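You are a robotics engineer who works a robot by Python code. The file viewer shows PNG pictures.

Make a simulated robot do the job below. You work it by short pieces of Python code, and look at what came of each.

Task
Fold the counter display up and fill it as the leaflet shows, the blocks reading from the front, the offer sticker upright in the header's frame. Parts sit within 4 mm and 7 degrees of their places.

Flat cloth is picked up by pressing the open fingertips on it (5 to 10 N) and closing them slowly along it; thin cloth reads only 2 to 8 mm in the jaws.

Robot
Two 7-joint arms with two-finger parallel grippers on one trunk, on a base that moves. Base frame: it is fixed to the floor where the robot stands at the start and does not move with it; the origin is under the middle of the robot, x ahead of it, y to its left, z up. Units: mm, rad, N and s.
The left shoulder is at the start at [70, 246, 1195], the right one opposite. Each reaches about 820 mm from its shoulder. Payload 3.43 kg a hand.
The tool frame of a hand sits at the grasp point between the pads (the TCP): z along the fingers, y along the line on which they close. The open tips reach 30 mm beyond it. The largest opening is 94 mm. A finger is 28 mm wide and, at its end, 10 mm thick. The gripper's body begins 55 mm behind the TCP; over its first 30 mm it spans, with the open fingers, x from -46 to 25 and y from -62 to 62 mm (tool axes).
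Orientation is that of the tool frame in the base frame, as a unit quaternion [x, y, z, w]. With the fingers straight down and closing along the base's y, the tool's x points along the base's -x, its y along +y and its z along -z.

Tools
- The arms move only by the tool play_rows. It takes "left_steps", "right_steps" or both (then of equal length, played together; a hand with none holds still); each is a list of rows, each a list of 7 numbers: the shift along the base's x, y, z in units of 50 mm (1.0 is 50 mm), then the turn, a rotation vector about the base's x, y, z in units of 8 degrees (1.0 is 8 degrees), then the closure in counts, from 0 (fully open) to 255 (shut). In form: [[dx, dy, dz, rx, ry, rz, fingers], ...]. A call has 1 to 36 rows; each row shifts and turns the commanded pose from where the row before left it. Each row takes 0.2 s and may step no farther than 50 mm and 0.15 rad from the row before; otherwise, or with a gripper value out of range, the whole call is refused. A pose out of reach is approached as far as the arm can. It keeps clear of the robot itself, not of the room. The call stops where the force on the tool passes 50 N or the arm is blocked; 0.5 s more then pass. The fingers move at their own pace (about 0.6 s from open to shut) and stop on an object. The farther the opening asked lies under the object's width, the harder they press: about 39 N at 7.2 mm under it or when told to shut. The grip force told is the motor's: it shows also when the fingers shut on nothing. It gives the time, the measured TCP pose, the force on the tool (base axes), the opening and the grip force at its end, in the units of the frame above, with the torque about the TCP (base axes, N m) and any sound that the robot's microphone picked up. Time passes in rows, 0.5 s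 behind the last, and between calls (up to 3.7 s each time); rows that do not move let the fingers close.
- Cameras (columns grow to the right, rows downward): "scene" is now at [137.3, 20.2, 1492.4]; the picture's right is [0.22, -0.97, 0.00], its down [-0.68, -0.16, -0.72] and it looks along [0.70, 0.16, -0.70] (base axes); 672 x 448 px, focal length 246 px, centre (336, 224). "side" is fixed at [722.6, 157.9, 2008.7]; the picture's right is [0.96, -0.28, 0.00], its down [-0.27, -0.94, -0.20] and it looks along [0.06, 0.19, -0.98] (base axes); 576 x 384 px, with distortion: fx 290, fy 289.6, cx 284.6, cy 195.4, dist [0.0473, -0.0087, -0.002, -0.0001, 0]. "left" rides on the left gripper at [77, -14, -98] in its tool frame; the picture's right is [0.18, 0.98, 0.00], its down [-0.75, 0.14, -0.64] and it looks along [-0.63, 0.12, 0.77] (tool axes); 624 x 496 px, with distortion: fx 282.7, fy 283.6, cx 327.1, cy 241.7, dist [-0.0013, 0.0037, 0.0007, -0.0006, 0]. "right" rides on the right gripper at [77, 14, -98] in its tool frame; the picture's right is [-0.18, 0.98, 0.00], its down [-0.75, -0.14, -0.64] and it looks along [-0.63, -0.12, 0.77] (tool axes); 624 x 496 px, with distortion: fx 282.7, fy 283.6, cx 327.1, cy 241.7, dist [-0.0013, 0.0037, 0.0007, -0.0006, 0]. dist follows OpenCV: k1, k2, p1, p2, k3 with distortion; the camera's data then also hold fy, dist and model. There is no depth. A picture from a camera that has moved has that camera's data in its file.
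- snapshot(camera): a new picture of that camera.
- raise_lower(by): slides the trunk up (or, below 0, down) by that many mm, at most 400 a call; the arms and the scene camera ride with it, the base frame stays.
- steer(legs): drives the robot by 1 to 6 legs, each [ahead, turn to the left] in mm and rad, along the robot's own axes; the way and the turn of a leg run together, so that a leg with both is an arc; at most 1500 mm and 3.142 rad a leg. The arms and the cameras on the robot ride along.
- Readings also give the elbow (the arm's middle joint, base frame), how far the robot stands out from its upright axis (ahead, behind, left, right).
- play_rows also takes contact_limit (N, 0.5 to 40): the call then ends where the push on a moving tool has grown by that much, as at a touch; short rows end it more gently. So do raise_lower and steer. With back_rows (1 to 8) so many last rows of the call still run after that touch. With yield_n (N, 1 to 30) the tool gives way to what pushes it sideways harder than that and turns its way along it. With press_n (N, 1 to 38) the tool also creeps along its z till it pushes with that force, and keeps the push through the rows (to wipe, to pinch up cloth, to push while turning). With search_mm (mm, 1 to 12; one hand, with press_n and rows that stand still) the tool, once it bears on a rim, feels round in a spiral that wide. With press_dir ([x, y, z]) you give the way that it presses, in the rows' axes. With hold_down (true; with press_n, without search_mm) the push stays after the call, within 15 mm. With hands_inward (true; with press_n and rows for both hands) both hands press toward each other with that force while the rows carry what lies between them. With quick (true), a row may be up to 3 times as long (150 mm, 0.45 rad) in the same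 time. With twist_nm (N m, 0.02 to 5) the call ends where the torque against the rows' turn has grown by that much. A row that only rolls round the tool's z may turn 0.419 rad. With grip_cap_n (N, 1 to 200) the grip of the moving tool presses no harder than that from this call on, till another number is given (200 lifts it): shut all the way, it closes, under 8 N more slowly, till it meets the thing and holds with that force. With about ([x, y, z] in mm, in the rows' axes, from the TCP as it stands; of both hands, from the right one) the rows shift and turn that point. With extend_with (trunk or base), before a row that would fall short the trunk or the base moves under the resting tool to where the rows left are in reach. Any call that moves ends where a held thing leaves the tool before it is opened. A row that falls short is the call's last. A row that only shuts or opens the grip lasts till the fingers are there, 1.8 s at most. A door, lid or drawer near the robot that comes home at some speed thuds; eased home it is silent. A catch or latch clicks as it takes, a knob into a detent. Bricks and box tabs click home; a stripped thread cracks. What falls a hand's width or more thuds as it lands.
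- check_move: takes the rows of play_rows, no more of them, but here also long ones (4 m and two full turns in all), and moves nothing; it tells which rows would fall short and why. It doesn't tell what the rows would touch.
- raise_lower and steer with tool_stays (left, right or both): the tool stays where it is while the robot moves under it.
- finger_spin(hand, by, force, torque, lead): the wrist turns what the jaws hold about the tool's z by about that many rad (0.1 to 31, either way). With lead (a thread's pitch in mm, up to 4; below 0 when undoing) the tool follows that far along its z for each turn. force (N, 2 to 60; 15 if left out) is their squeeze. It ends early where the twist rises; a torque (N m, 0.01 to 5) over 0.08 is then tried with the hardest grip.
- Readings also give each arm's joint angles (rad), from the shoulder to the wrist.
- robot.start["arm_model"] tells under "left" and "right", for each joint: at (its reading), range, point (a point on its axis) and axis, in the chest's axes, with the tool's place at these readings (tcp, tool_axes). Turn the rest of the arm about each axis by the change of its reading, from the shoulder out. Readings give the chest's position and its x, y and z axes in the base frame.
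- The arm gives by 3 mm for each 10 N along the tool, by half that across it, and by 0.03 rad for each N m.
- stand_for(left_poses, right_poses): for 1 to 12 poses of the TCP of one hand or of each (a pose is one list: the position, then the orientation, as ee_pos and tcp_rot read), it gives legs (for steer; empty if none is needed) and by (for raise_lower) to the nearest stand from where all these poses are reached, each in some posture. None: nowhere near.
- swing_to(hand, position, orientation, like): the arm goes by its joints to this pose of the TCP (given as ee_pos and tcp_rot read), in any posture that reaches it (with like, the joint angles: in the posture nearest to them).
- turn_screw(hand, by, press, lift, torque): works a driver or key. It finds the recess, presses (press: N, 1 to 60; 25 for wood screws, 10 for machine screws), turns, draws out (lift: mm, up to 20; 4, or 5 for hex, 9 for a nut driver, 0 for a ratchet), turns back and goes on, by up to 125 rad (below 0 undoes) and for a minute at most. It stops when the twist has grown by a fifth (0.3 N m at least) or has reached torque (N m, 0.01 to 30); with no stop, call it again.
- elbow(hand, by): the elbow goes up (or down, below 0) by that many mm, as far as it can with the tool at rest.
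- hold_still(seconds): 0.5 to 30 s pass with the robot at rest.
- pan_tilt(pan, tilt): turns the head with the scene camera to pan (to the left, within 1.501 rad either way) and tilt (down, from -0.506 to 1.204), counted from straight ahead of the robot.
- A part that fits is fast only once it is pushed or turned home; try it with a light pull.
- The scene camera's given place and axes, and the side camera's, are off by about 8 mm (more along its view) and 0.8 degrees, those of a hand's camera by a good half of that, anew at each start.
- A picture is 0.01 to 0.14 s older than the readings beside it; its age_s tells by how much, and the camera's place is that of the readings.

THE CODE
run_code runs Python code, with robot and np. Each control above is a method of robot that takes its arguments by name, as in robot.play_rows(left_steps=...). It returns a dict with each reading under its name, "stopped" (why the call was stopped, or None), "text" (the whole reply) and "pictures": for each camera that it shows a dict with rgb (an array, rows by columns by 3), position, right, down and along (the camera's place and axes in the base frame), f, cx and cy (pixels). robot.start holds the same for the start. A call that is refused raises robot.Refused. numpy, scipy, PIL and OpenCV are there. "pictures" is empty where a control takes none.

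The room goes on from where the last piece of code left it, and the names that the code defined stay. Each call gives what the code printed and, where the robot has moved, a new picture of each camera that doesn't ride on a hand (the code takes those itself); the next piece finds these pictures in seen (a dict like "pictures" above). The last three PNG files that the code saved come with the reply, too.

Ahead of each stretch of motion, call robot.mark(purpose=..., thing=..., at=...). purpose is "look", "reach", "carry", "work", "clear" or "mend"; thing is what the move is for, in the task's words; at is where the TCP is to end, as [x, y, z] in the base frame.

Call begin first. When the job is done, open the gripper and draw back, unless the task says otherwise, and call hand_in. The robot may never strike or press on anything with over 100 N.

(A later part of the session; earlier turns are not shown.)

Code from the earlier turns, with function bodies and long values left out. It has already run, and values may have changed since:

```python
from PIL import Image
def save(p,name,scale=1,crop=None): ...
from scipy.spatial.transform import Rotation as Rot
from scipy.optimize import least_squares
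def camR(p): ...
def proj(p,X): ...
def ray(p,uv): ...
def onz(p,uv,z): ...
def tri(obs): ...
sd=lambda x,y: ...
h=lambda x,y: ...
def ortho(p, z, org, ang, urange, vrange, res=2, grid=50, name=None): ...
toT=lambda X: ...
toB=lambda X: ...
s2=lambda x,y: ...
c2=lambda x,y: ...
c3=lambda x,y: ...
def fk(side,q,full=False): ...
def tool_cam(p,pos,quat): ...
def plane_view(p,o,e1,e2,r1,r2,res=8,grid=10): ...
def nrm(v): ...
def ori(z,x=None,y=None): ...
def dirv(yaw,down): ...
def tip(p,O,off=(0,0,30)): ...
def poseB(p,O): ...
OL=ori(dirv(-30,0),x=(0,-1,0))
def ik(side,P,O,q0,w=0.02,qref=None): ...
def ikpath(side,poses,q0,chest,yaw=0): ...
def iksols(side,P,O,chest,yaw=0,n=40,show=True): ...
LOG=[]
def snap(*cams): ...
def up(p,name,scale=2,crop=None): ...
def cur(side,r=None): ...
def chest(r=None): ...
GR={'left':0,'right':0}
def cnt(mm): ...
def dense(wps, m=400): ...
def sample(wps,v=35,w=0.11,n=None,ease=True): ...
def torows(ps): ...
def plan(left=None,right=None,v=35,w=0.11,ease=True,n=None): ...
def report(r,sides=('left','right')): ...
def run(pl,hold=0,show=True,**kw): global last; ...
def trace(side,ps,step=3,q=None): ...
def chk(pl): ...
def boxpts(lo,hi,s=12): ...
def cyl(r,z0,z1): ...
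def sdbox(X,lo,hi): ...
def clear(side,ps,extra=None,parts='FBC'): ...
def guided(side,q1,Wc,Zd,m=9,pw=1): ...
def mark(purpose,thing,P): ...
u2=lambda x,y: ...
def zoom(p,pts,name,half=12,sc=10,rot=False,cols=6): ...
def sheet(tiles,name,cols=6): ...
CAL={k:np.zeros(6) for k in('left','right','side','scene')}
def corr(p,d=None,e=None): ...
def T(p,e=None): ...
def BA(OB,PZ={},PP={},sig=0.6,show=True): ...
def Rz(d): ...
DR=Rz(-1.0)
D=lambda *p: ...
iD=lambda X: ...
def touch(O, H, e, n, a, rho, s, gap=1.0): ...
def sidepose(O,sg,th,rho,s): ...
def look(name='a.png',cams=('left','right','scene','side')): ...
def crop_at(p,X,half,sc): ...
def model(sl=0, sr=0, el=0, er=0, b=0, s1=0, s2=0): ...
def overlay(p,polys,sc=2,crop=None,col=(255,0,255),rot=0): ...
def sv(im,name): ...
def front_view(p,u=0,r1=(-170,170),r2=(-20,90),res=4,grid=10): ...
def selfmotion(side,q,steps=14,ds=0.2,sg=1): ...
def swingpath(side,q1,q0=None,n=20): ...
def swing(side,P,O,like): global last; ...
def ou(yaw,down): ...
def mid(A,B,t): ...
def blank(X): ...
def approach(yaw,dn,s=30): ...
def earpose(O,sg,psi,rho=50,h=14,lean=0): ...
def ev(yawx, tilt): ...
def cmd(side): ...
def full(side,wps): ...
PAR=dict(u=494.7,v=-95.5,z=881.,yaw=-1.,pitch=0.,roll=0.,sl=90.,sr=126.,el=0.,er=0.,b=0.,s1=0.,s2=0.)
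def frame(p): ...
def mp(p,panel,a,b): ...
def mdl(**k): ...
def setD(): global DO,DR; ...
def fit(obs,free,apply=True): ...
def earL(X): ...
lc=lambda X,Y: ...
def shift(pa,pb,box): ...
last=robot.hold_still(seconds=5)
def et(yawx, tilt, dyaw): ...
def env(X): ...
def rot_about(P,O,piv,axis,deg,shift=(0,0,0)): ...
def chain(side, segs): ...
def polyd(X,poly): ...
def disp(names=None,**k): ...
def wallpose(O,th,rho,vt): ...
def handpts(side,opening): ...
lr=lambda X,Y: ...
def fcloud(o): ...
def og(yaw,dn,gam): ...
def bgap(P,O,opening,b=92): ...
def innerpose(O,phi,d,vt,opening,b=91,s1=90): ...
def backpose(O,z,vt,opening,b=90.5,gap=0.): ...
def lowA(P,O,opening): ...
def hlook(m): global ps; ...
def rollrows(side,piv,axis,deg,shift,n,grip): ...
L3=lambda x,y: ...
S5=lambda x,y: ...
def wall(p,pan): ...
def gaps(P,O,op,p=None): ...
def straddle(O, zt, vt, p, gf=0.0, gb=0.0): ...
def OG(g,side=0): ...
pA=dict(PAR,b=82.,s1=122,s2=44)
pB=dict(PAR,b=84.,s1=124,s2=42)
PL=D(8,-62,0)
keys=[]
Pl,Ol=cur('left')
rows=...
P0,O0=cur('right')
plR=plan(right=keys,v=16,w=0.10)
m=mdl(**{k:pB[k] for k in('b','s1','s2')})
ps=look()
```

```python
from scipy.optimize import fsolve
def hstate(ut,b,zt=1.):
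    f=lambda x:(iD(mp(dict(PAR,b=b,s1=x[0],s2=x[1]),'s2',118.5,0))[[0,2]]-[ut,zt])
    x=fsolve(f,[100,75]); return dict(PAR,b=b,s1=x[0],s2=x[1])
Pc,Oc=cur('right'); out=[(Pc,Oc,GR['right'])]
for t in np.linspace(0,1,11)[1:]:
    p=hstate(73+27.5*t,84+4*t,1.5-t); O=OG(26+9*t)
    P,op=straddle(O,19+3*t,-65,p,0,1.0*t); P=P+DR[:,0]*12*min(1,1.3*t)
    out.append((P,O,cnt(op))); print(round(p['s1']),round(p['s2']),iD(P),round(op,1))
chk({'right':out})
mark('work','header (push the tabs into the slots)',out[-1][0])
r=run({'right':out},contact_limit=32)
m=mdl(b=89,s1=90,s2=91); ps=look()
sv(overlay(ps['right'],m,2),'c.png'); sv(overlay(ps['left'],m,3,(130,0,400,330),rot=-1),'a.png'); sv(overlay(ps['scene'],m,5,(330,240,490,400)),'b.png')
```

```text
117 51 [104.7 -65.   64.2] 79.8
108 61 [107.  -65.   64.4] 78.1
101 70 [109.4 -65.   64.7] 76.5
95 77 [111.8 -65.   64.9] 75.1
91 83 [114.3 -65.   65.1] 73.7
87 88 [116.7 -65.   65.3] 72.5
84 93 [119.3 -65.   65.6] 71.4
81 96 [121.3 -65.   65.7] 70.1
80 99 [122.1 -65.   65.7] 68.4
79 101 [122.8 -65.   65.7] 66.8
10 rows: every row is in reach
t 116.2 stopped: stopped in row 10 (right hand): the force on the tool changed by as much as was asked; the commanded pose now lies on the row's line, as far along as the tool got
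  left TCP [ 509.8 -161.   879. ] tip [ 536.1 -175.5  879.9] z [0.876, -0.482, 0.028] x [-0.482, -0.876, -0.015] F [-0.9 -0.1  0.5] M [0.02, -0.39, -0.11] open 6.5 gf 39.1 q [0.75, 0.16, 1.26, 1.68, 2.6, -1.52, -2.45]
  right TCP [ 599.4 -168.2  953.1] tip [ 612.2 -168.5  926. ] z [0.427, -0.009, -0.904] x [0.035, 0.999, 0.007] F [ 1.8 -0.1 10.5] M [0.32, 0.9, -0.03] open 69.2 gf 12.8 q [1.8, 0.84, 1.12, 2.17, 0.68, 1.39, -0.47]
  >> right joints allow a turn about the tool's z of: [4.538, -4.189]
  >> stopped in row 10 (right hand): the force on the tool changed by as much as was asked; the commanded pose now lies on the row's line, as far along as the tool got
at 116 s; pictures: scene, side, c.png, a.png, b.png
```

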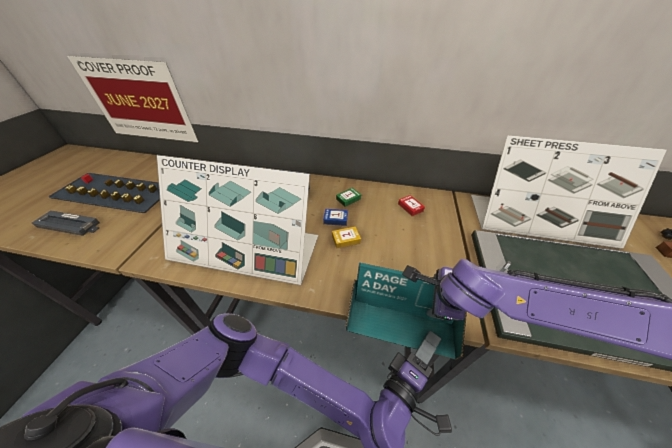

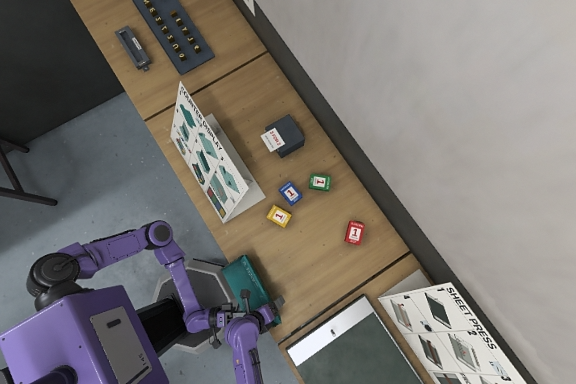

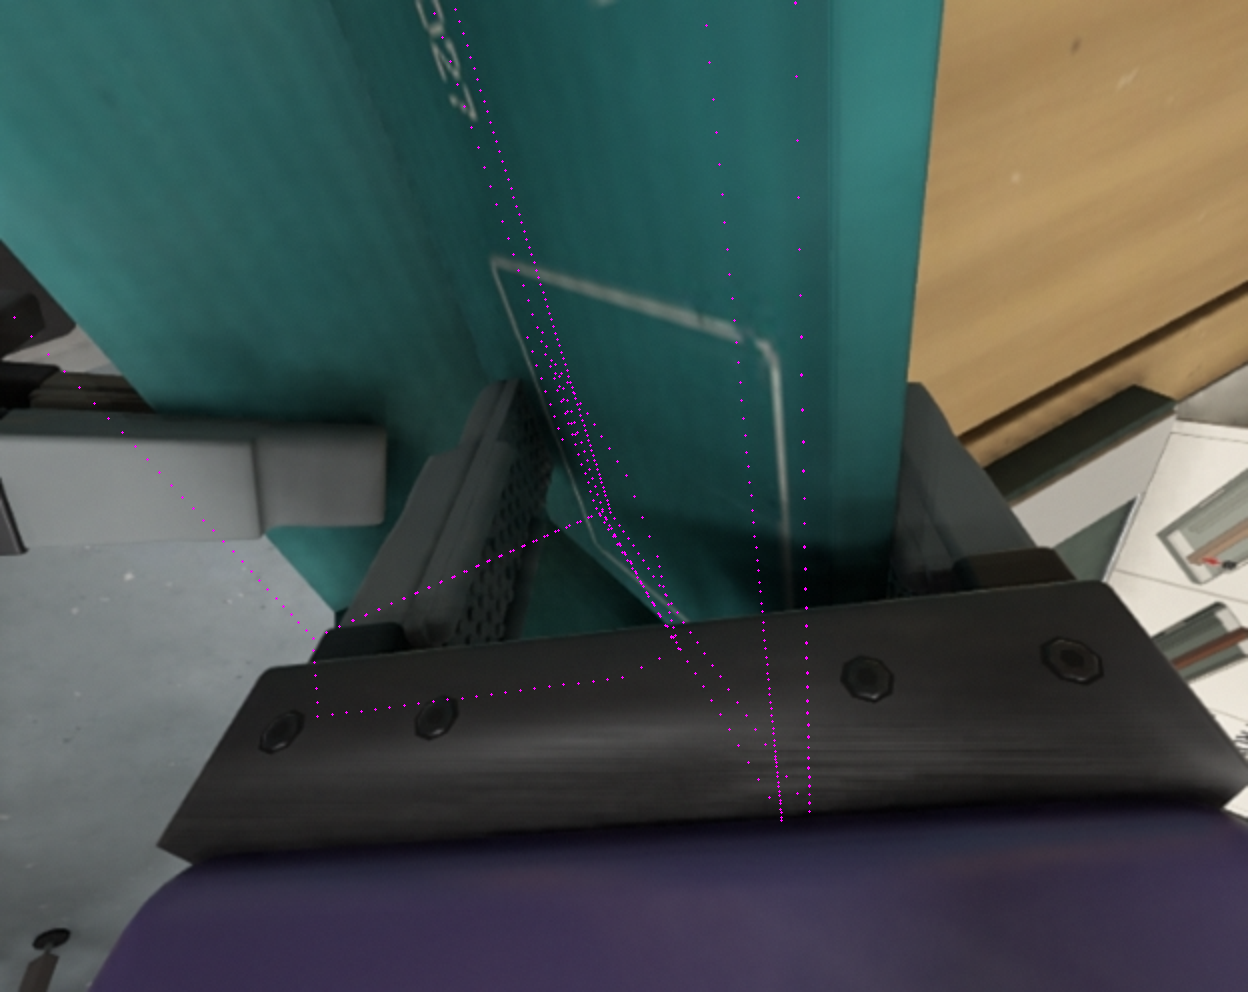

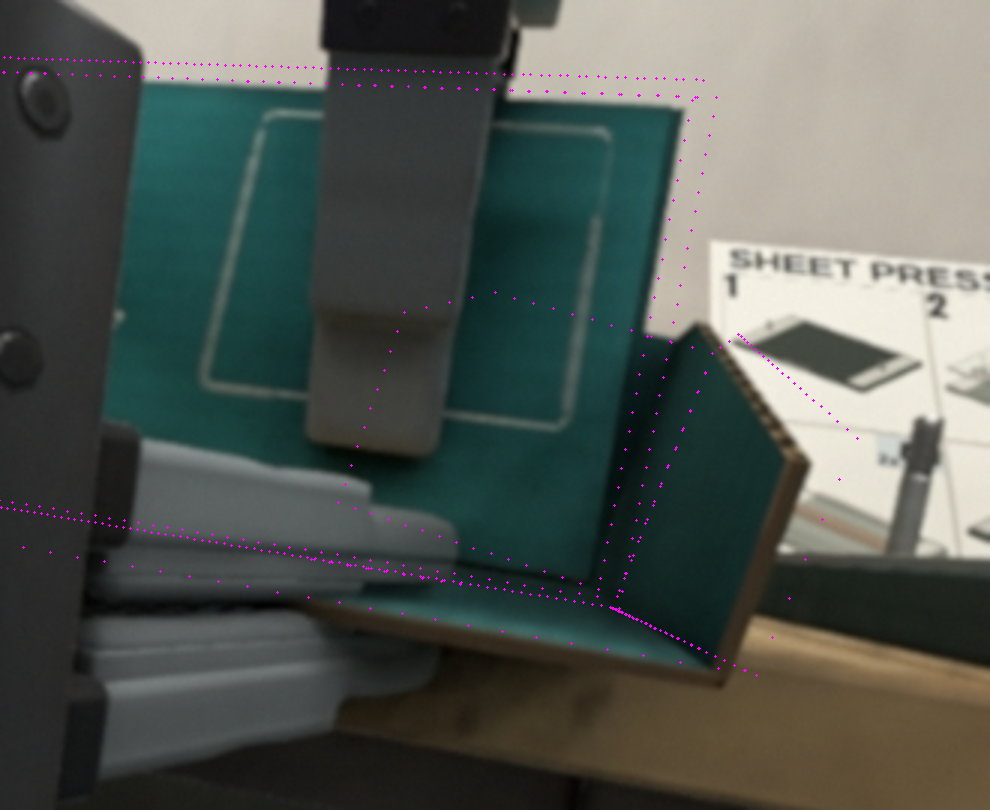

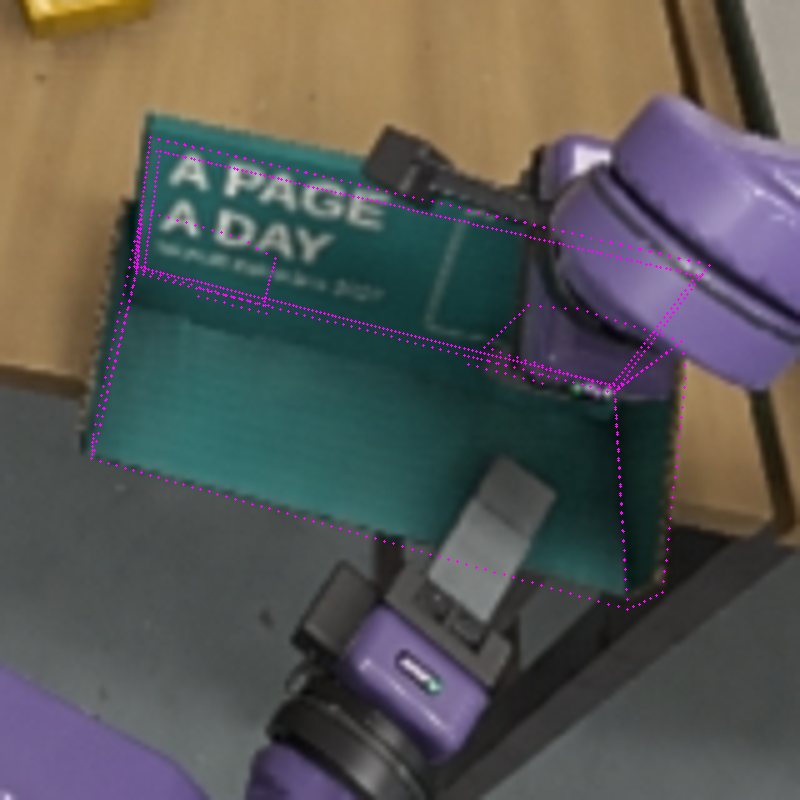

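```python
def enh(p,crop,sc,name,rot=0,lo=1,hi=99):
    x0,y0,x1,y1=crop; im=p['rgb'][y0:y1,x0:x1].astype(float); a,b=np.percentile(im[...,1],[lo,hi]); im=np.clip((im-a)/(b-a),0,1)**.8*255
    im=np.array(Image.fromarray(im.astype(np.uint8)).resize(((x1-x0)*sc,(y1-y0)*sc),Image.BICUBIC)); sv(np.ascontiguousarray(np.rot90(im,rot)),name)
enh(ps['right'],(140,0,340,320),4,'c.png')
enh(ps['left'],(260,50,370,240),7,'a.png',rot=-1,hi=70)
enh(ps['left'],(140,70,280,170),8,'b.png',rot=-1,hi=50)
print(last['text'])
```

```text
time_s: 116.2
left_ee_pos: [534.3, -18.9, 879.0]
left_tcp_rot: [0.428, -0.55, 0.559, -0.449]
left_wrist_force: [-0.8, -0.3, 0.5]
left_wrist_torque: [0.12, -0.37, -0.11]
left_opening: 6.5
left_gripper_force: 39.1
left_joint angles: [0.754, 0.161, 1.26, 1.676, 2.602, -1.524, -2.447]
left_elbow: [307.6, 340.2, 978.6]
right_ee_pos: [622.5, -1.9, 953.1]
right_tcp_rot: [0.605, 0.766, 0.174, 0.133]
right_wrist_force: [1.8, 0.4, 10.5]
right_wrist_torque: [0.07, 0.95, -0.03]
right_opening: 69.2
right_gripper_force: 12.8
right_joint angles: [1.798, 0.845, 1.115, 2.169, 0.677, 1.391, -0.469]
right_elbow: [514.7, -338.2, 1229.2]
right joints allow a turn about the tool's z of: [4.538, -4.189]
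trunk travel left (down, up): [-777.0, 63.0]
robot x, y, heading: [128.7, 16.7, 0.27]
stands out: [528.0, 272.0, 326.0, 518.0]
chest position: [125.4, 17.2, 1196.2]
chest axes: [[0.9642, 0.2652, 0.0009], [-0.2652, 0.9642, 0.0], [-0.0009, -0.0002, 1.0]]
head pan, tilt: [0.225, 0.771]
stopped in row 10 (right hand): the force on the tool changed by as much as was asked; the commanded pose now lies on the row's line, as far along as the tool got
at 116 s; pictures: c.png, a.png, b.png
```

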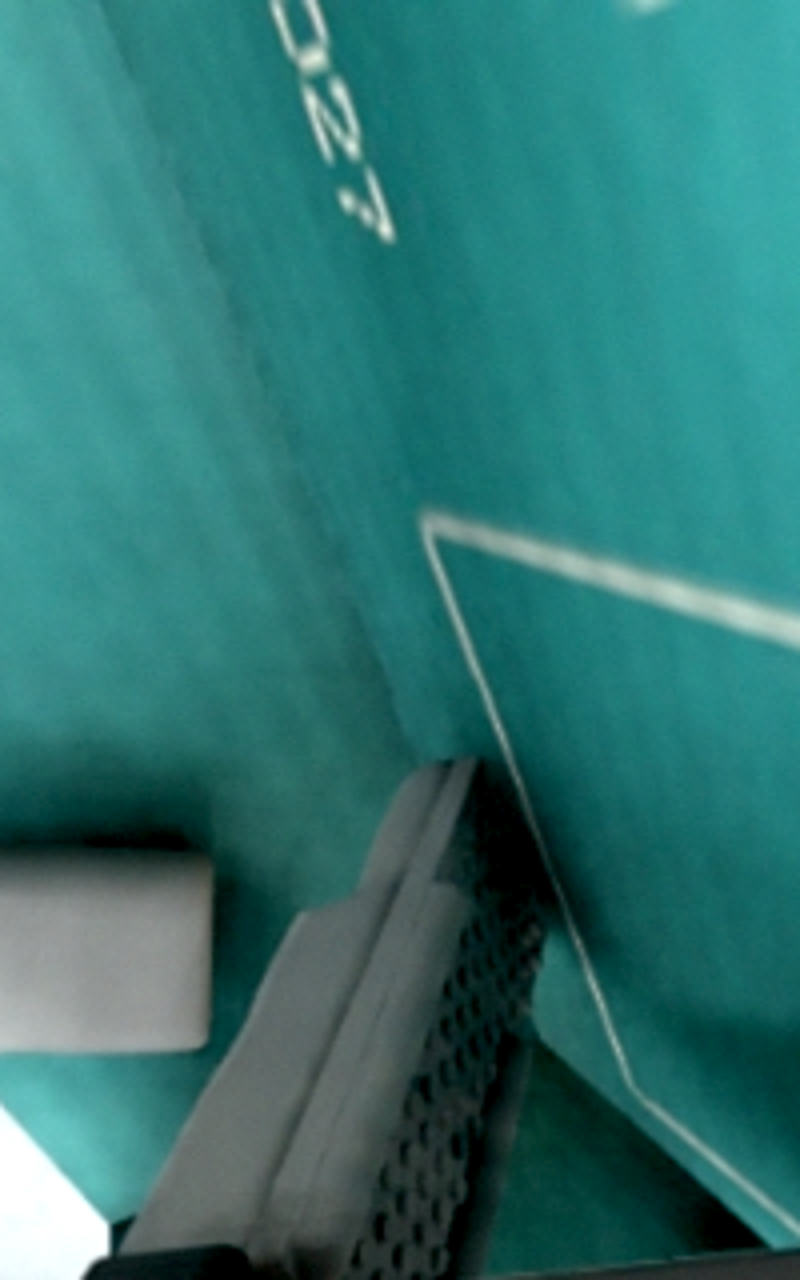

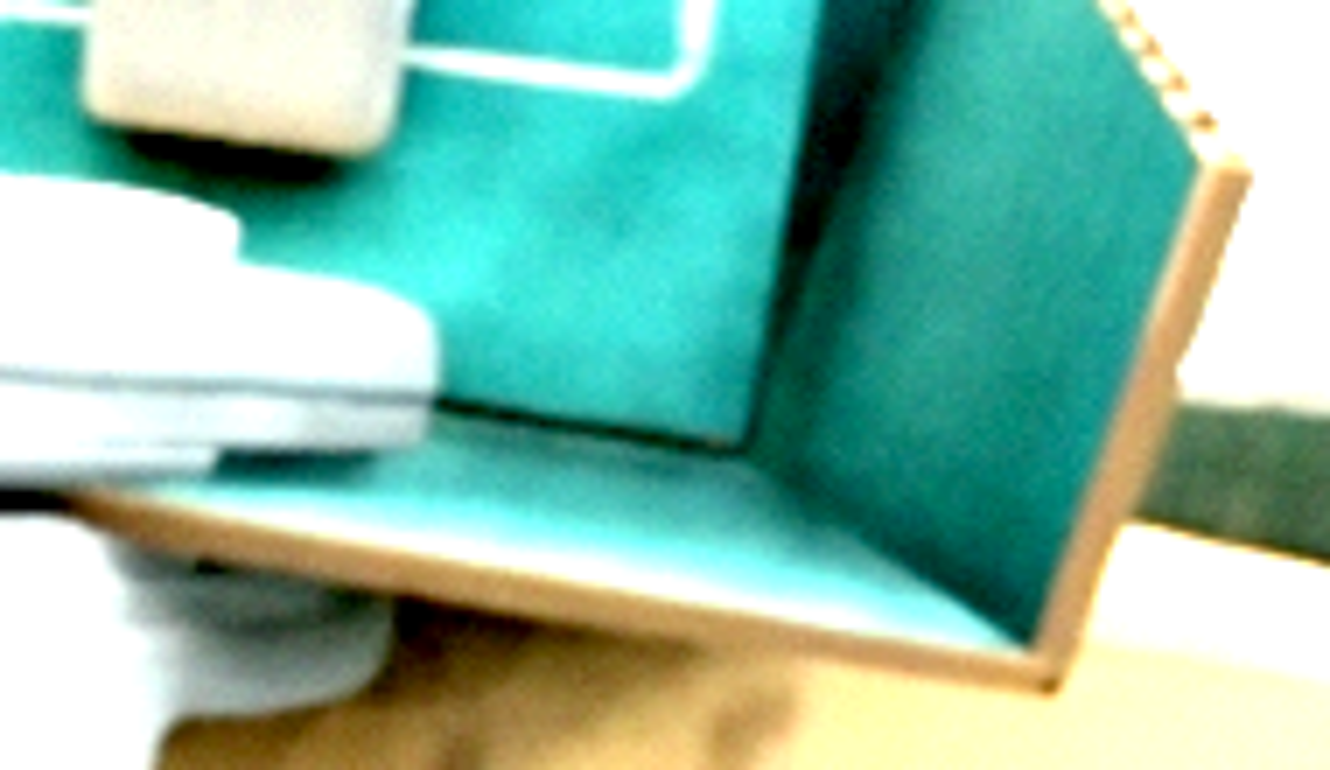

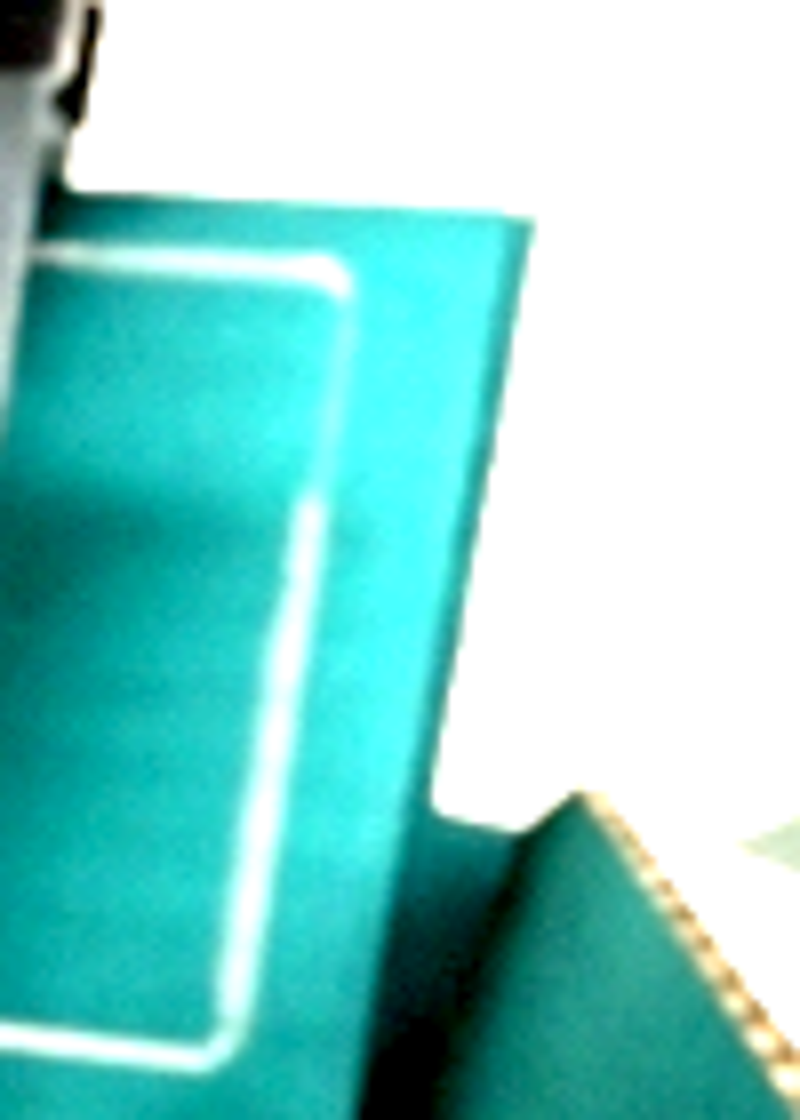

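```python
LA,RA=LOG[-8],LOG[-7]; LB,RB=LOG[-4],LOG[-3]
L33=lambda x,y:np.array([130+(y+.5)/3-.5,(989-x+.5)/3-.5]); H2=lambda x,y:np.array([(x+.5)/2-.5,(y+.5)/2-.5])
def face(p,a,b):   # printed face of the inner wall
    t=np.radians(p['b']+p['s1']+p['s2']); o,Rm=frame(p); return mp(p,'s2',a,b)+Rm@np.array([np.sin(t),0,-np.cos(t)])*1.0
def topb(p,a,b):
    o,Rm=frame(p); return mp(p,'base',a,b)+Rm[:,2]
def backf(p,a,b):
    t=np.radians(p['b']); o,Rm=frame(p); return mp(p,'b',a,b)+Rm@np.array([np.sin(t),0,-np.cos(t)])
def res_state(p,Lp,Rp,o,fr,eL,eR):
    cl,cr=T(Lp,eL),T(Rp,eR); aT,aB,vL,vR=fr; r=[]
    pt=lambda c,X,uv,w=1:r.extend(w*(proj(c,X)[0]-uv))
    def ln(c,A,B,uv,w=1):
        a,b=proj(c,[A,B]); d=nrm(b-a); r.append(w*(d[0]*(uv[1]-a[1])-d[1]*(uv[0]-a[0])))
    pt(cr,face(p,aB,vL),H2(*o['rLB'])); pt(cr,face(p,aT,vL),H2(*o['rLT']),.5); pt(cr,face(p,aB,vR),H2(*o['rRB'])); ln(cr,face(p,aT,vL),face(p,aT,vR),H2(*o['rtop']),.5)
    for q in o['rs2']: ln(cr,face(p,0,-30),face(p,0,-80),H2(*q),.25)
    for q in o['rb']: ln(cr,backf(p,117.8,-30),backf(p,117.8,-80),H2(*q),.25)
    for q in o['rbot']: ln(cr,face(p,115.5,20),face(p,115.5,-50),H2(*q))
    for q in o['rfront']: ln(cr,topb(p,0,-20),topb(p,0,-100),H2(*q))
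    for k,(a,b) in dict(lTL=(aT,vL),lTR=(aT,vR),lBL=(aB,vL),lBR=(aB,vR),lbr=(115.5,-119)).items(): pt(cl,face(p,a,b),L33(*o[k]))
    pt(cl,mp(p,'b',117.5,-125),L33(*o['ltr']),.7); pt(cl,topb(p,0,-122),L33(*o['lc'])); ln(cl,topb(p,0,-60),topb(p,0,-120),L33(*o['lf'])); pt(cl,mp(p,'sr',0,28.5),L33(*o['ls']),.7)
    return r
oA=dict(rLB=(489,267),rLT=(827,332),rRB=(594,557),rtop=(826,595),rs2=[(908,10),(882,500)],rb=[(1033,2),(948,550)],rbot=[],rfront=[(2,287),(135,425),(258,560),(308,611)],lTL=(271,134),lTR=(608,155),lBL=(202,393),lBR=(566,436),lbr=(598,579),ltr=(680,128),lc=(716,674),lf=(330,601),ls=(797,455))
oB=dict(rLB=(494,260),rLT=(772,346),rRB=(596,543),rtop=(790,595),rs2=[(830,10),(833,400)],rb=[(943,2),(898,560)],rbot=[(335,15),(400,180)],rfront=[(150,410),(266,536),(333,609)],lTL=(265,112),lTR=(612,130),lBL=(203,385),lBR=(566,431),lbr=(592,579),ltr=(686,110),lc=(716,673),lf=(330,600),ls=(797,455))
K=['u','v','z','yaw','pitch','roll','b','s1','s2','sr']
x0=np.r_[[dict(PAR,b=84,s1=122,s2=44)[k] for k in K]*2,10,78,-15,-105,np.zeros(12)]
sig=np.array([2,2,2,6,6,6]*2)*1.
def F(x):
    pa=dict(PAR,**dict(zip(K,x[:10]))); pb=dict(PAR,**dict(zip(K,x[10:20]))); eL=CAL['left']+x[24:30]; eR=CAL['right']+x[30:36]
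    return np.r_[res_state(pa,LA,RA,oA,x[20:24],eL,eR),res_state(pb,LB,RB,oB,x[20:24],eL,eR),x[24:]/sig*1.5,(x[2]-881.5)/1.,x[4]/1,x[5]/.5]
s=least_squares(F,x0); x=s.x
print(np.round(s.fun,1)); print(dict(zip(K,x[:10].round(1)))); print(dict(zip(K,x[10:20].round(1)))); print(x[20:24],x[24:])
for xx in (x[:10],x[10:20]):
    p=dict(PAR,**dict(zip(K,xx))); o,Rm=frame(p); print([(Rm.T@(mp(p,'s2',a,0)-o)).round(1) for a in (0,115.5,118.5)])
```

```text
[-1.3  0.3 -0.6 -0.1  1.6 -0.   0.5  1.1  0.1  0.6 -0.5  0.5 -0.9  0.4 -0.4 -0.5 -0.1 -0.2  0.  -0.9 -0.4  0.5  0.2  2.  -0.2  0.3 -0.5 -1.   0.4 -0.5 -0.5
 -0.1 -2.1  0.3 -0.   0.2  0.9  0.8  0.2 -0.1 -0.2  0.8 -0.4 -0.8  2.4  0.5 -0.2 -0.5 -0.4 -0.7  0.8  0.4 -0.2 -0.2  0.1  0.8  0.4 -0.8  0.3  0.3 -0.7  0.2
 -0.9 -0.2 -0.   1.4  0.6  1.3 -0.2  1.5  1.   1.1  3.4 -3.4 -1.1  0.3 -0.7 -2.4 -0.2 -0.4]
{'u': np.float64(489.3), 'v': np.float64(-101.7), 'z': np.float64(879.1), 'yaw': np.float64(-2.0), 'pitch': np.float64(-0.2), 'roll': np.float64(-0.2), 'b': np.float64(82.3), 's1': np.float64(129.8), 's2': np.float64(36.8), 'sr': np.float64(84.7)}
{'u': np.float64(498.3), 'v': np.float64(-101.4), 'z': np.float64(877.5), 'yaw': np.float64(-1.2), 'pitch': np.float64(2.2), 'roll': np.float64(-0.0), 'b': np.float64(83.6), 's1': np.float64(116.8), 's2': np.float64(51.9), 'sr': np.float64(85.1)}
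[   8.    83.2  -24.6 -108.1] [ 1.8  0.8  1.8 -0.6  5.9  4.1  1.5  4.5 -4.5 -4.5  1.3 -2.8]
[array([116.3,  -0. , 112.7]), array([74.7,  0. ,  4.9]), array([73.7, -0. ,  2.1])]
[array([113.1,  -0. , 114.3]), array([78. ,  0. ,  4.3]), array([77.1,  0. ,  1.4])]
at 116 s; pictures: none, as the robot has not moved
```

```python
from scipy.optimize import minimize
import copy, math, time
class Sim:
    def __init__(s,mut=1.,muf=1.,My=200.,el=47.,Mf=20.,r1=83.,hard=0.,kt=25.):
        s.mut,s.muf,s.My,s.k,s.Mf,s.hard,s.kt=mut,muf,My,My/math.radians(el),Mf,hard,kt
        s.rest=np.radians([45.,r1,0.]); s.left=np.array([10.,0.]); s.edge=55.
    def geo(s,x):
        X,Z,P,b,s1,s2,hx,hz,g,op=x; c,sn=math.cos(P),math.sin(P)
        W=lambda u,z:(X+u*c-z*sn,Z+u*sn+z*c)
        t1=(106.5+117.5*math.cos(b),117.5*math.sin(b)); t2=(t1[0]+7*math.cos(b+s1),t1[1]+7*math.sin(b+s1)); a=b+s1+s2; e=(math.cos(a),math.sin(a)); n=(-e[1],e[0])  # n backwards
        tab=(t2[0]+118.5*e[0],t2[1]+118.5*e[1])
        zt=(math.sin(g),-math.cos(g)); yt=(math.cos(g),math.sin(g))
        f=(hx+30*zt[0]-op/2*yt[0]-X,hz+30*zt[1]-op/2*yt[1]-Z); f=(f[0]*c+f[1]*sn,-f[0]*sn+f[1]*c)
        tw=W(t1[0]+1,t1[1]); d=(tw[0]-hx,tw[1]-hz); bk=W(106.5,0)
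        C=[(1-tab[1] if tab[0]<99.2 else -1-tab[1],tab[0],s.mut,s.kt),
           ((f[0]-t2[0])*n[0]+(f[1]-t2[1])*n[1]+1,(f[0]-t2[0])*e[0]+(f[1]-t2[1])*e[1],s.muf,30.),
           (d[0]*yt[0]+d[1]*yt[1]-(op/2-1),d[0]*zt[0]+d[1]*zt[1],s.muf,30.),
           (-((102.5-t2[0])*n[0]+(61-t2[1])*n[1]-1),(102.5-t2[0])*e[0]+(61-t2[1])*e[1],s.mut,15.),
           ((b-math.radians(90.7))*61,0,0,30.),(-bk[1],bk[0],.5,30.),(-(Z+(s.edge-X)*sn/c),X,.5,30.),(tab[0]-102.,0,0,30.)]
        return C,tab,W(10,0),f
    def E(s,x):
        C,tab,pin,f=s.geo(x); E=0
        hub=lambda d,k,F:0.5*k*d*d if abs(d)*k<=F else F*(abs(d)-F/k/2)
        for i,(p,t,mu,k) in enumerate(C):
            if p>0: E+=0.5*k*p*p
            if mu: E+=hub(t-s.anc[i],60.,mu*s.N[i])
        for j in range(3): E+=hub(x[3+j]-s.rest[j],s.k,s.My)+hub(x[3+j]-s.fa[j],3000.,s.Mf)+.5*s.hard*x[3+j]**2
        E+=.5*((pin[0]-s.left[0])**2/.28+(pin[1]-s.left[1])**2/.15+9000*x[2]**2)
        hx,hz,g,op=s.cmd; dx,dz=x[6]-hx,x[7]-hz
        E+=.5*((dx*math.sin(g)-dz*math.cos(g))**2/.3+(dx*math.cos(g)+dz*math.sin(g))**2/.15+(x[8]-g)**2/.03e-3)+hub(x[9]-op,5.4,39.)
        return E
    SC=np.array([1,1,.01,.01,.05,.05,1,1,.01,1])
    def init(s,x): s.x=np.array(x,float); C=s.geo(s.x)[0]; s.anc=[c[1] for c in C]; s.N=[0]*len(C); s.fa=s.x[3:6].copy(); s.cmd=s.x[6:].copy()
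    def step(s,cmd):
        s.cmd=cmd
        for it in range(5):
            r=minimize(lambda y:s.E((y*s.SC).tolist()),s.x/s.SC,method='BFGS',options=dict(gtol=2e-2)); s.x=r.x*s.SC
            C=s.geo(s.x)[0]; N=[max(0,c[0])*c[3] for c in C]; d=max(abs(a-b) for a,b in zip(N,s.N)); s.N=[.3*a+.7*b for a,b in zip(s.N,N)]
            if d<.5: break
        s.Tf=[]
        for i,c in enumerate(C):
            lim=c[2]*s.N[i]/60.; d=np.clip(c[1]-s.anc[i],-lim,lim); s.anc[i]=c[1]-d; s.Tf.append(d*60)
        for j in range(3):
            a=s.x[3+j]; s.rest[j]=a-np.clip(a-s.rest[j],-s.My/s.k,s.My/s.k); s.fa[j]=a-np.clip(a-s.fa[j],-s.Mf/3000,s.Mf/3000)
    def wrench(s):
        hx,hz,g,op=s.cmd; x=s.x; zt=np.array([np.sin(g),-np.cos(g)]); yt=np.array([np.cos(g),np.sin(g)]); d=x[6:8]-[hx,hz]
        return zt*(d@zt)/.3+yt*(d@yt)/.15,-(x[8]-g)/.03,min(39,5.4*(x[9]-op))
    def show(s,tag=''):
        C,tab,pin,f=s.geo(s.x); F,M,g=s.wrench()
        print(tag,'tab %.1f z %.1f b %.1f s1 %.0f s2 %.0f pitch %.1f X %.1f tipz %.0f op %.0f| Ntab %.0f Nf %.0f/%.0f Nb %.0f/%.0f ear %.0f stop %.0f | F %.0f %.0f M %.2f grip %.0f'%(tab[0],tab[1],*np.degrees(s.x[[3,4,5,2]]),s.x[0],f[1],s.x[9],s.N[0],s.N[1],s.Tf[1],s.N[2],s.Tf[2],s.N[3],s.N[4],*F,M,g))
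    def go(s,to,n,show=0,stop=99):
        a=np.array(s.cmd); 
        for i in range(1,n+1):
            s.step(a+(np.array(to)-a)*i/n)
            if show and i%show==0: s.show(i)
            if -s.wrench()[0][0]>stop: return True
def startA(**k):
    S=Sim(**k); S.init([0,0,0,*np.radians([83.5,128,38]),101.5,64,np.radians(26),81.8]); S.go([101.5,63,np.radians(26),81.3],2); return S
cm=[[iD(P)[0],iD(P)[2],np.arcsin(O[:,2]@DR[:,0]),94*(1-g/255)] for P,O,g in out[1:]]
t0=time.time()
for mut,muf in((1,1),(.6,1)):
    S=startA(mut=mut,muf=muf); S.show('A')
    for i,c in enumerate(cm): S.go(c,3); S.show(i+1)
    print(time.time()-t0)
```

```text
A tab 72.1 z 2.1 b 83.6 s1 128 s2 38 pitch 0.0 X -0.0 tipz 19 op 82| Ntab 0 Nf 2/-2 Nb 5/-4 ear 0 stop 0 | F 0 4 M 0.11 grip 4
1 tab 76.7 z 1.0 b 82.6 s1 128 s2 40 pitch 0.3 X 0.0 tipz 19 op 80| Ntab 0 Nf 2/-2 Nb 3/-1 ear 0 stop 0 | F -0 1 M 0.16 grip 3
2 tab 78.0 z 0.9 b 82.1 s1 128 s2 41 pitch 0.6 X 1.0 tipz 20 op 80| Ntab 3 Nf 7/-7 Nb 7/-3 ear 0 stop 0 | F -4 1 M 0.46 grip 8
3 tab 79.8 z 0.8 b 81.6 s1 125 s2 45 pitch 1.0 X 1.9 tipz 20 op 79| Ntab 6 Nf 11/-11 Nb 10/-4 ear 0 stop 0 | F -7 1 M 0.70 grip 13
4 tab 82.2 z 0.7 b 81.2 s1 119 s2 52 pitch 1.2 X 2.5 tipz 20 op 78| Ntab 8 Nf 14/-14 Nb 12/-5 ear 0 stop 0 | F -9 1 M 0.90 grip 16
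5 tab 83.9 z 0.6 b 81.5 s1 114 s2 58 pitch 1.1 X 3.7 tipz 20 op 77| Ntab 10 Nf 18/-16 Nb 12/-5 ear 2 stop 0 | F -13 -0 M 1.04 grip 18
6 tab 85.5 z 0.5 b 81.8 s1 109 s2 64 pitch 1.0 X 5.0 tipz 20 op 76| Ntab 12 Nf 22/-19 Nb 12/-6 ear 5 stop 0 | F -18 -2 M 1.18 grip 20
7 tab 87.0 z 0.5 b 82.2 s1 105 s2 69 pitch 0.9 X 6.3 tipz 20 op 76| Ntab 13 Nf 25/-21 Nb 12/-6 ear 7 stop 0 | F -22 -3 M 1.31 grip 22
8 tab 88.8 z 0.4 b 82.8 s1 101 s2 74 pitch 0.7 X 7.2 tipz 20 op 75| Ntab 14 Nf 28/-23 Nb 12/-7 ear 9 stop 0 | F -26 -5 M 1.36 grip 24
9 tab 90.9 z 0.4 b 83.6 s1 95 s2 81 pitch 0.5 X 7.5 tipz 20 op 73| Ntab 14 Nf 29/-26 Nb 13/-10 ear 11 stop 0 | F -27 -5 M 1.30 grip 26
10 tab 92.9 z 0.4 b 84.4 s1 91 s2 86 pitch 0.3 X 7.8 tipz 20 op 72| Ntab 15 Nf 29/-29 Nb 15/-13 ear 12 stop 0 | F -28 -6 M 1.29 grip 28
2.0778753757476807
A tab 72.1 z 2.1 b 83.6 s1 128 s2 38 pitch 0.0 X -0.0 tipz 19 op 82| Ntab 0 Nf 2/-2 Nb 5/-4 ear 0 stop 0 | F 0 4 M 0.11 grip 4
1 tab 76.7 z 1.0 b 82.6 s1 128 s2 40 pitch 0.3 X 0.0 tipz 19 op 80| Ntab 0 Nf 2/-2 Nb 3/-1 ear 0 stop 0 | F -0 1 M 0.16 grip 3
2 tab 78.3 z 0.8 b 82.0 s1 127 s2 42 pitch 0.7 X 0.9 tipz 20 op 80| Ntab 4 Nf 6/-6 Nb 7/-3 ear 0 stop 0 | F -3 1 M 0.44 grip 8
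3 tab 80.5 z 0.7 b 81.4 s1 124 s2 46 pitch 1.0 X 1.5 tipz 20 op 79| Ntab 7 Nf 10/-10 Nb 10/-4 ear 0 stop 0 | F -6 2 M 0.67 grip 12
4 tab 83.1 z 0.6 b 81.3 s1 117 s2 55 pitch 1.1 X 2.3 tipz 20 op 78| Ntab 10 Nf 13/-12 Nb 11/-4 ear 1 stop 0 | F -8 1 M 0.80 grip 14
5 tab 85.1 z 0.5 b 81.7 s1 111 s2 62 pitch 0.9 X 3.5 tipz 20 op 77| Ntab 11 Nf 16/-14 Nb 10/-5 ear 4 stop 0 | F -12 -1 M 0.90 grip 16
6 tab 86.9 z 0.5 b 82.2 s1 105 s2 68 pitch 0.7 X 4.7 tipz 20 op 76| Ntab 13 Nf 19/-16 Nb 9/-5 ear 7 stop 0 | F -17 -2 M 0.97 grip 17
7 tab 88.8 z 0.4 b 82.7 s1 101 s2 74 pitch 0.5 X 5.9 tipz 20 op 75| Ntab 15 Nf 22/-18 Nb 8/-6 ear 11 stop 0 | F -21 -4 M 1.04 grip 18
8 tab 90.7 z 0.4 b 83.3 s1 96 s2 79 pitch 0.3 X 6.9 tipz 20 op 74| Ntab 15 Nf 24/-21 Nb 8/-7 ear 13 stop 0 | F -25 -6 M 1.05 grip 20
9 tab 92.7 z 0.3 b 84.1 s1 92 s2 85 pitch 0.2 X 7.2 tipz 20 op 72| Ntab 16 Nf 25/-23 Nb 9/-9 ear 15 stop 0 | F -26 -7 M 1.04 grip 21
10 tab 94.6 z 0.2 b 84.9 s1 89 s2 88 pitch 0.4 X 7.7 tipz 20 op 71| Ntab 19 Nf 27/-22 Nb 8/-8 ear 15 stop 0 | F -27 -7 M 1.13 grip 22
3.7856621742248535
at 116 s; pictures: none, as the robot has not moved
```

```python
Pm,Om=cur('right'); print('measured TCP in old D',iD(Pm),np.degrees(np.arcsin(Om[:,2]@DR[:,0])),'left',iD(cur('left')[0]))
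Fm=DR.T@toT(last['right_wrist_force']); Pcm=iD(cmd('right')[0]); gcm=np.arcsin(Om[:,2]@DR[:,0])+0.03*0.9; print(Fm,Pcm,np.degrees(gcm)); print(np.round(cm,2))
def stateB(**k):
    S=startA(**k)
    for c in cm: S.go(c,3)
    S.show('peak'); 
    for c in cm[-2:3:-1]: S.go([*c[:3],66.8],2)
    S.left=np.array([18.5,-2.2])
    S.go([Pcm[0],Pcm[2],gcm,66.8],8); S.show('B'); return S
SB={}
for k in [dict(mut=1,muf=1),dict(mut=.6,muf=1),dict(mut=.6,muf=.7),dict(mut=1,muf=1.4),dict(mut=.8,muf=1,hard=40.),dict(mut=.8,muf=1,My=270.)]:
    print(k); SB[str(k)]=stateB(**k)
```

```text
measured TCP in old D [106.9 -63.1  71.6] 25.28360828410412 left [ 17.1 -60.   -2.5]
[ 1.8 -0.  10.5] [107.2 -63.1  68.8] 26.830594330957343
[[104.7  64.2   0.5  79.8]
 [107.   64.4   0.5  78.1]
 [109.4  64.7   0.5  76.5]
 [111.8  64.9   0.5  75.1]
 [114.3  65.1   0.5  73.7]
 [116.7  65.3   0.6  72.5]
 [119.3  65.6   0.6  71.4]
 [121.3  65.7   0.6  70.1]
 [122.1  65.8   0.6  68.4]
 [122.8  65.7   0.6  66.8]]
{'mut': 1, 'muf': 1}
peak tab 92.9 z 0.4 b 84.4 s1 91 s2 86 pitch 0.3 X 7.8 tipz 20 op 72| Ntab 15 Nf 29/-29 Nb 15/-13 ear 12 stop 0 | F -28 -6 M 1.29 grip 28
B tab 92.5 z 0.2 b 85.0 s1 92 s2 85 pitch 2.4 X 6.5 tipz 26 op 67| Ntab 19 Nf 0/-0 Nb 5/-1 ear 0 stop 0 | F 4 3 M 0.16 grip 2
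{'mut': 0.6, 'muf': 1}
peak tab 94.6 z 0.2 b 84.9 s1 89 s2 88 pitch 0.4 X 7.7 tipz 20 op 71| Ntab 19 Nf 27/-22 Nb 8/-8 ear 15 stop 0 | F -27 -7 M 1.13 grip 22
B tab 94.3 z 0.1 b 85.6 s1 90 s2 88 pitch 2.9 X 7.7 tipz 25 op 67| Ntab 23 Nf 0/-0 Nb 2/2 ear 3 stop 0 | F 3 -1 M 0.15 grip 1
{'mut': 0.6, 'muf': 0.7}
peak tab 94.0 z 0.1 b 84.8 s1 91 s2 86 pitch 0.6 X 7.8 tipz 20 op 71| Ntab 22 Nf 29/-18 Nb 7/-5 ear 14 stop 0 | F -28 -6 M 1.31 grip 20
B tab 93.7 z 0.0 b 85.4 s1 91 s2 86 pitch 3.0 X 7.6 tipz 25 op 67| Ntab 25 Nf 0/-0 Nb 3/2 ear 2 stop 0 | F 3 -0 M 0.17 grip 1
{'mut': 1, 'muf': 1.4}
peak tab 93.5 z 0.5 b 84.5 s1 89 s2 88 pitch 0.1 X 7.7 tipz 20 op 72| Ntab 13 Nf 28/-32 Nb 15/-15 ear 13 stop 0 | F -28 -7 M 1.12 grip 29
B tab 93.2 z 0.3 b 85.2 s1 90 s2 87 pitch 2.2 X 6.5 tipz 27 op 67| Ntab 18 Nf 0/-0 Nb 5/-1 ear 1 stop 0 | F 3 3 M 0.13 grip 2
{'mut': 0.8, 'muf': 1, 'hard': 40.0}
peak tab 93.5 z 0.4 b 84.5 s1 90 s2 87 pitch 0.1 X 7.7 tipz 20 op 72| Ntab 15 Nf 28/-28 Nb 13/-12 ear 14 stop 0 | F -27 -6 M 1.19 grip 27
B tab 93.3 z 0.2 b 85.2 s1 90 s2 87 pitch 3.3 X 7.6 tipz 24 op 67| Ntab 19 Nf 0/-0 Nb 3/3 ear 2 stop 0 | F 3 -1 M 0.19 grip 1
{'mut': 0.8, 'muf': 1, 'My': 270.0}
peak tab 92.2 z 0.3 b 84.0 s1 94 s2 83 pitch 0.5 X 7.9 tipz 20 op 72| Ntab 18 Nf 31/-31 Nb 17/-13 ear 13 stop 0 | F -28 -5 M 1.41 grip 30
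B tab 91.8 z 0.1 b 84.6 s1 94 s2 82 pitch 2.3 X 6.0 tipz 27 op 67| Ntab 22 Nf 0/-0 Nb 6/-2 ear 1 stop 0 | F 5 5 M 0.18 grip 3
at 116 s; pictures: none, as the robot has not moved
```

```python
class Sim2(Sim):
    def __init__(s,ks=1.,el2=47.,mue=None,**k):
        Sim.__init__(s,**k); s.K=np.array([1,ks,ks])*s.k; s.MY=s.K*np.radians([47,el2,el2]); s.MF=np.array([1,ks,ks])*s.Mf; s.mue=s.mut if mue is None else mue
        s.rest=np.radians([45.,128-38.,0.])
    def E(s,x):
        C,tab,pin,f=s.geo(x); E=0
        hub=lambda d,k,F:0.5*k*d*d if abs(d)*k<=F else F*(abs(d)-F/k/2)
        for i,(p,t,mu,k) in enumerate(C):
            if p>0: E+=0.5*k*p*p
            if mu: E+=hub(t-s.anc[i],60.,mu*s.N[i])
        for j in range(3): E+=hub(x[3+j]-s.rest[j],s.K[j],s.MY[j])+hub(x[3+j]-s.fa[j],3000.,s.MF[j])
        E+=.5*((pin[0]-s.left[0])**2/.28+(pin[1]-s.left[1])**2/.15+9000*x[2]**2)
        hx,hz,g,op=s.cmd; dx,dz=x[6]-hx,x[7]-hz
        E+=.5*((dx*math.sin(g)-dz*math.cos(g))**2/.3+(dx*math.cos(g)+dz*math.sin(g))**2/.15+(x[8]-g)**2/.03e-3)+hub(x[9]-op,5.4,39.)
        return E
    def geo(s,x):
        C,tab,pin,f=Sim.geo(s,x); C[3]=(C[3][0],C[3][1],s.mue,C[3][3]); return C,tab,pin,f
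    def step(s,cmd):
        rest,fa=s.rest.copy(),s.fa.copy(); Sim.step(s,cmd); a=s.x[3:6]
        s.rest=a-np.clip(a-rest,-s.MY/s.K,s.MY/s.K); s.fa=a-np.clip(a-fa,-s.MF/3000,s.MF/3000)
def stateB2(**k):
    S=Sim2(**k); S.init([0,0,0,*np.radians([83.5,128,38]),101.5,64,np.radians(26),81.8]); S.go([101.5,63,np.radians(26),81.3],2); S.show('A')
    for c in cm: S.go(c,3)
    S.show('peak'); 
    for c in cm[-2:3:-1]: S.go([*c[:3],66.8],2)
    S.left=np.array([19.,-2.2])
    S.go([Pcm[0],Pcm[2],gcm,66.8],8); S.show('B'); return S
SB={}
for k in [dict(mut=.05,ks=1,el2=90),dict(mut=.05,ks=2,el2=90),dict(mut=.1,ks=2,el2=90,mue=.6),dict(mut=.3,ks=2,el2=90),dict(mut=.3,ks=3,el2=90),dict(mut=.6,ks=3,el2=90),dict(mut=1,ks=4,el2=90),dict(mut=4,ks=1.5,el2=47,mue=.6)]:
    print(k); SB[str(k)]=stateB2(**k)
```

```text
{'mut': 0.05, 'ks': 1, 'el2': 90}
A tab 72.1 z 2.1 b 83.6 s1 128 s2 38 pitch 0.0 X -0.0 tipz 19 op 82| Ntab 0 Nf 2/-2 Nb 5/-4 ear 0 stop 0 | F 1 4 M 0.11 grip 3
peak tab 102.2 z -2.2 b 88.6 s1 101 s2 80 pitch 1.7 X 5.8 tipz 18 op 69| Ntab 31 Nf 21/-7 Nb 0/0 ear 12 stop 0 | F -21 -7 M 0.82 grip 11
B tab 99.2 z -2.2 b 87.6 s1 102 s2 78 pitch 1.8 X 4.9 tipz 20 op 67| Ntab 30 Nf 0/-0 Nb 0/0 ear 9 stop 0 | F 35 -8 M -2.03 grip 3
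{'mut': 0.05, 'ks': 2, 'el2': 90}
A tab 71.6 z 2.3 b 83.6 s1 128 s2 38 pitch 0.0 X 0.0 tipz 19 op 82| Ntab 0 Nf 3/-3 Nb 5/-4 ear 0 stop 0 | F -1 4 M 0.19 grip 5
peak tab 91.4 z -1.0 b 83.5 s1 107 s2 69 pitch 0.8 X 7.9 tipz 20 op 73| Ntab 51 Nf 32/-32 Nb 19/-14 ear 20 stop 0 | F -28 -4 M 1.54 grip 32
B tab 74.9 z 0.6 b 85.6 s1 121 s2 47 pitch 2.3 X 8.3 tipz 27 op 69| Ntab 9 Nf 7/-7 Nb 10/-4 ear 0 stop 0 | F -1 4 M 0.51 grip 10
{'mut': 0.1, 'ks': 2, 'el2': 90, 'mue': 0.6}
A tab 71.6 z 2.3 b 83.6 s1 128 s2 38 pitch 0.0 X 0.0 tipz 19 op 82| Ntab 0 Nf 3/-3 Nb 5/-4 ear 0 stop 0 | F -1 4 M 0.19 grip 5
peak tab 90.0 z -1.1 b 83.2 s1 110 s2 65 pitch 1.1 X 8.1 tipz 20 op 73| Ntab 52 Nf 34/-34 Nb 22/-14 ear 17 stop 0 | F -29 -4 M 1.72 grip 35
B tab 75.2 z 0.6 b 85.5 s1 121 s2 47 pitch 2.4 X 8.1 tipz 27 op 69| Ntab 10 Nf 6/-6 Nb 10/-4 ear 0 stop 0 | F -1 4 M 0.49 grip 9
{'mut': 0.3, 'ks': 2, 'el2': 90}
A tab 71.6 z 2.3 b 83.6 s1 128 s2 38 pitch 0.0 X 0.0 tipz 19 op 82| Ntab 0 Nf 3/-3 Nb 5/-4 ear 0 stop 0 | F -1 4 M 0.19 grip 5
peak tab 87.6 z -0.6 b 82.4 s1 113 s2 61 pitch 1.7 X 8.6 tipz 19 op 75| Ntab 40 Nf 38/-36 Nb 25/-14 ear 13 stop 0 | F -31 -3 M 2.04 grip 39
B tab 77.0 z 0.5 b 84.9 s1 120 s2 48 pitch 2.5 X 7.3 tipz 27 op 68| Ntab 14 Nf 4/-4 Nb 10/-4 ear 0 stop 0 | F 2 5 M 0.40 grip 7
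{'mut': 0.3, 'ks': 3, 'el2': 90}
A tab 70.8 z 2.5 b 83.8 s1 128 s2 37 pitch 0.0 X 0.4 tipz 20 op 82| Ntab 0 Nf 5/-2 Nb 5/-3 ear 0 stop 0 | F -2 4 M 0.28 grip 5
peak tab 84.8 z -0.6 b 81.6 s1 123 s2 50 pitch 2.2 X 9.1 tipz 19 op 77| Ntab 41 Nf 41/-34 Nb 25/-10 ear 12 stop 0 | F -32 -2 M 2.36 grip 39
B tab 75.8 z 0.5 b 84.9 s1 124 s2 44 pitch 2.6 X 7.7 tipz 27 op 69| Ntab 14 Nf 6/-6 Nb 11/-4 ear 0 stop 0 | F 1 5 M 0.50 grip 9
{'mut': 0.6, 'ks': 3, 'el2': 90}
A tab 70.8 z 2.5 b 83.8 s1 128 s2 37 pitch 0.0 X 0.4 tipz 20 op 82| Ntab 0 Nf 5/-2 Nb 5/-3 ear 0 stop 0 | F -2 4 M 0.28 grip 5
peak tab 83.0 z -0.3 b 81.3 s1 126 s2 45 pitch 2.5 X 9.5 tipz 19 op 78| Ntab 32 Nf 44/-32 Nb 24/-8 ear 8 stop 0 | F -34 -1 M 2.60 grip 39
B tab 82.4 z -0.7 b 82.9 s1 126 s2 45 pitch 3.6 X 6.9 tipz 27 op 68| Ntab 43 Nf 0/-0 Nb 14/-4 ear 0 stop 0 | F 11 10 M 0.41 grip 7
{'mut': 1, 'ks': 4, 'el2': 90}
A tab 70.0 z 2.7 b 84.0 s1 128 s2 37 pitch 0.0 X 0.7 tipz 20 op 82| Ntab 0 Nf 6/-2 Nb 4/-2 ear 0 stop 0 | F -3 4 M 0.36 grip 5
peak tab 81.8 z 0.0 b 81.1 s1 128 s2 43 pitch 2.7 X 9.7 tipz 19 op 78| Ntab 24 Nf 46/-30 Nb 24/-6 ear 4 stop 0 | F -35 -0 M 2.79 grip 39
B tab 81.1 z -0.6 b 83.1 s1 128 s2 43 pitch 3.5 X 7.0 tipz 27 op 68| Ntab 39 Nf 0/-0 Nb 14/-4 ear 0 stop 0 | F 11 10 M 0.40 grip 7
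{'mut': 4, 'ks': 1.5, 'el2': 47, 'mue': 0.6}
A tab 71.8 z 2.2 b 83.6 s1 128 s2 38 pitch 0.0 X 0.0 tipz 19 op 82| Ntab 0 Nf 2/-2 Nb 5/-4 ear 0 stop 0 | F -0 4 M 0.15 grip 4
peak tab 79.5 z 0.5 b 82.0 s1 127 s2 43 pitch 2.5 X 10.8 tipz 19 op 78| Ntab 13 Nf 49/-30 Nb 22/-4 ear 0 stop 0 | F -39 -1 M 2.95 grip 39
B tab 79.2 z -0.0 b 84.5 s1 120 s2 49 pitch 2.9 X 7.9 tipz 27 op 68| Ntab 25 Nf 0/-0 Nb 11/-4 ear 0 stop 0 | F 8 8 M 0.29 grip 5
at 116 s; pictures: none, as the robot has not moved
```

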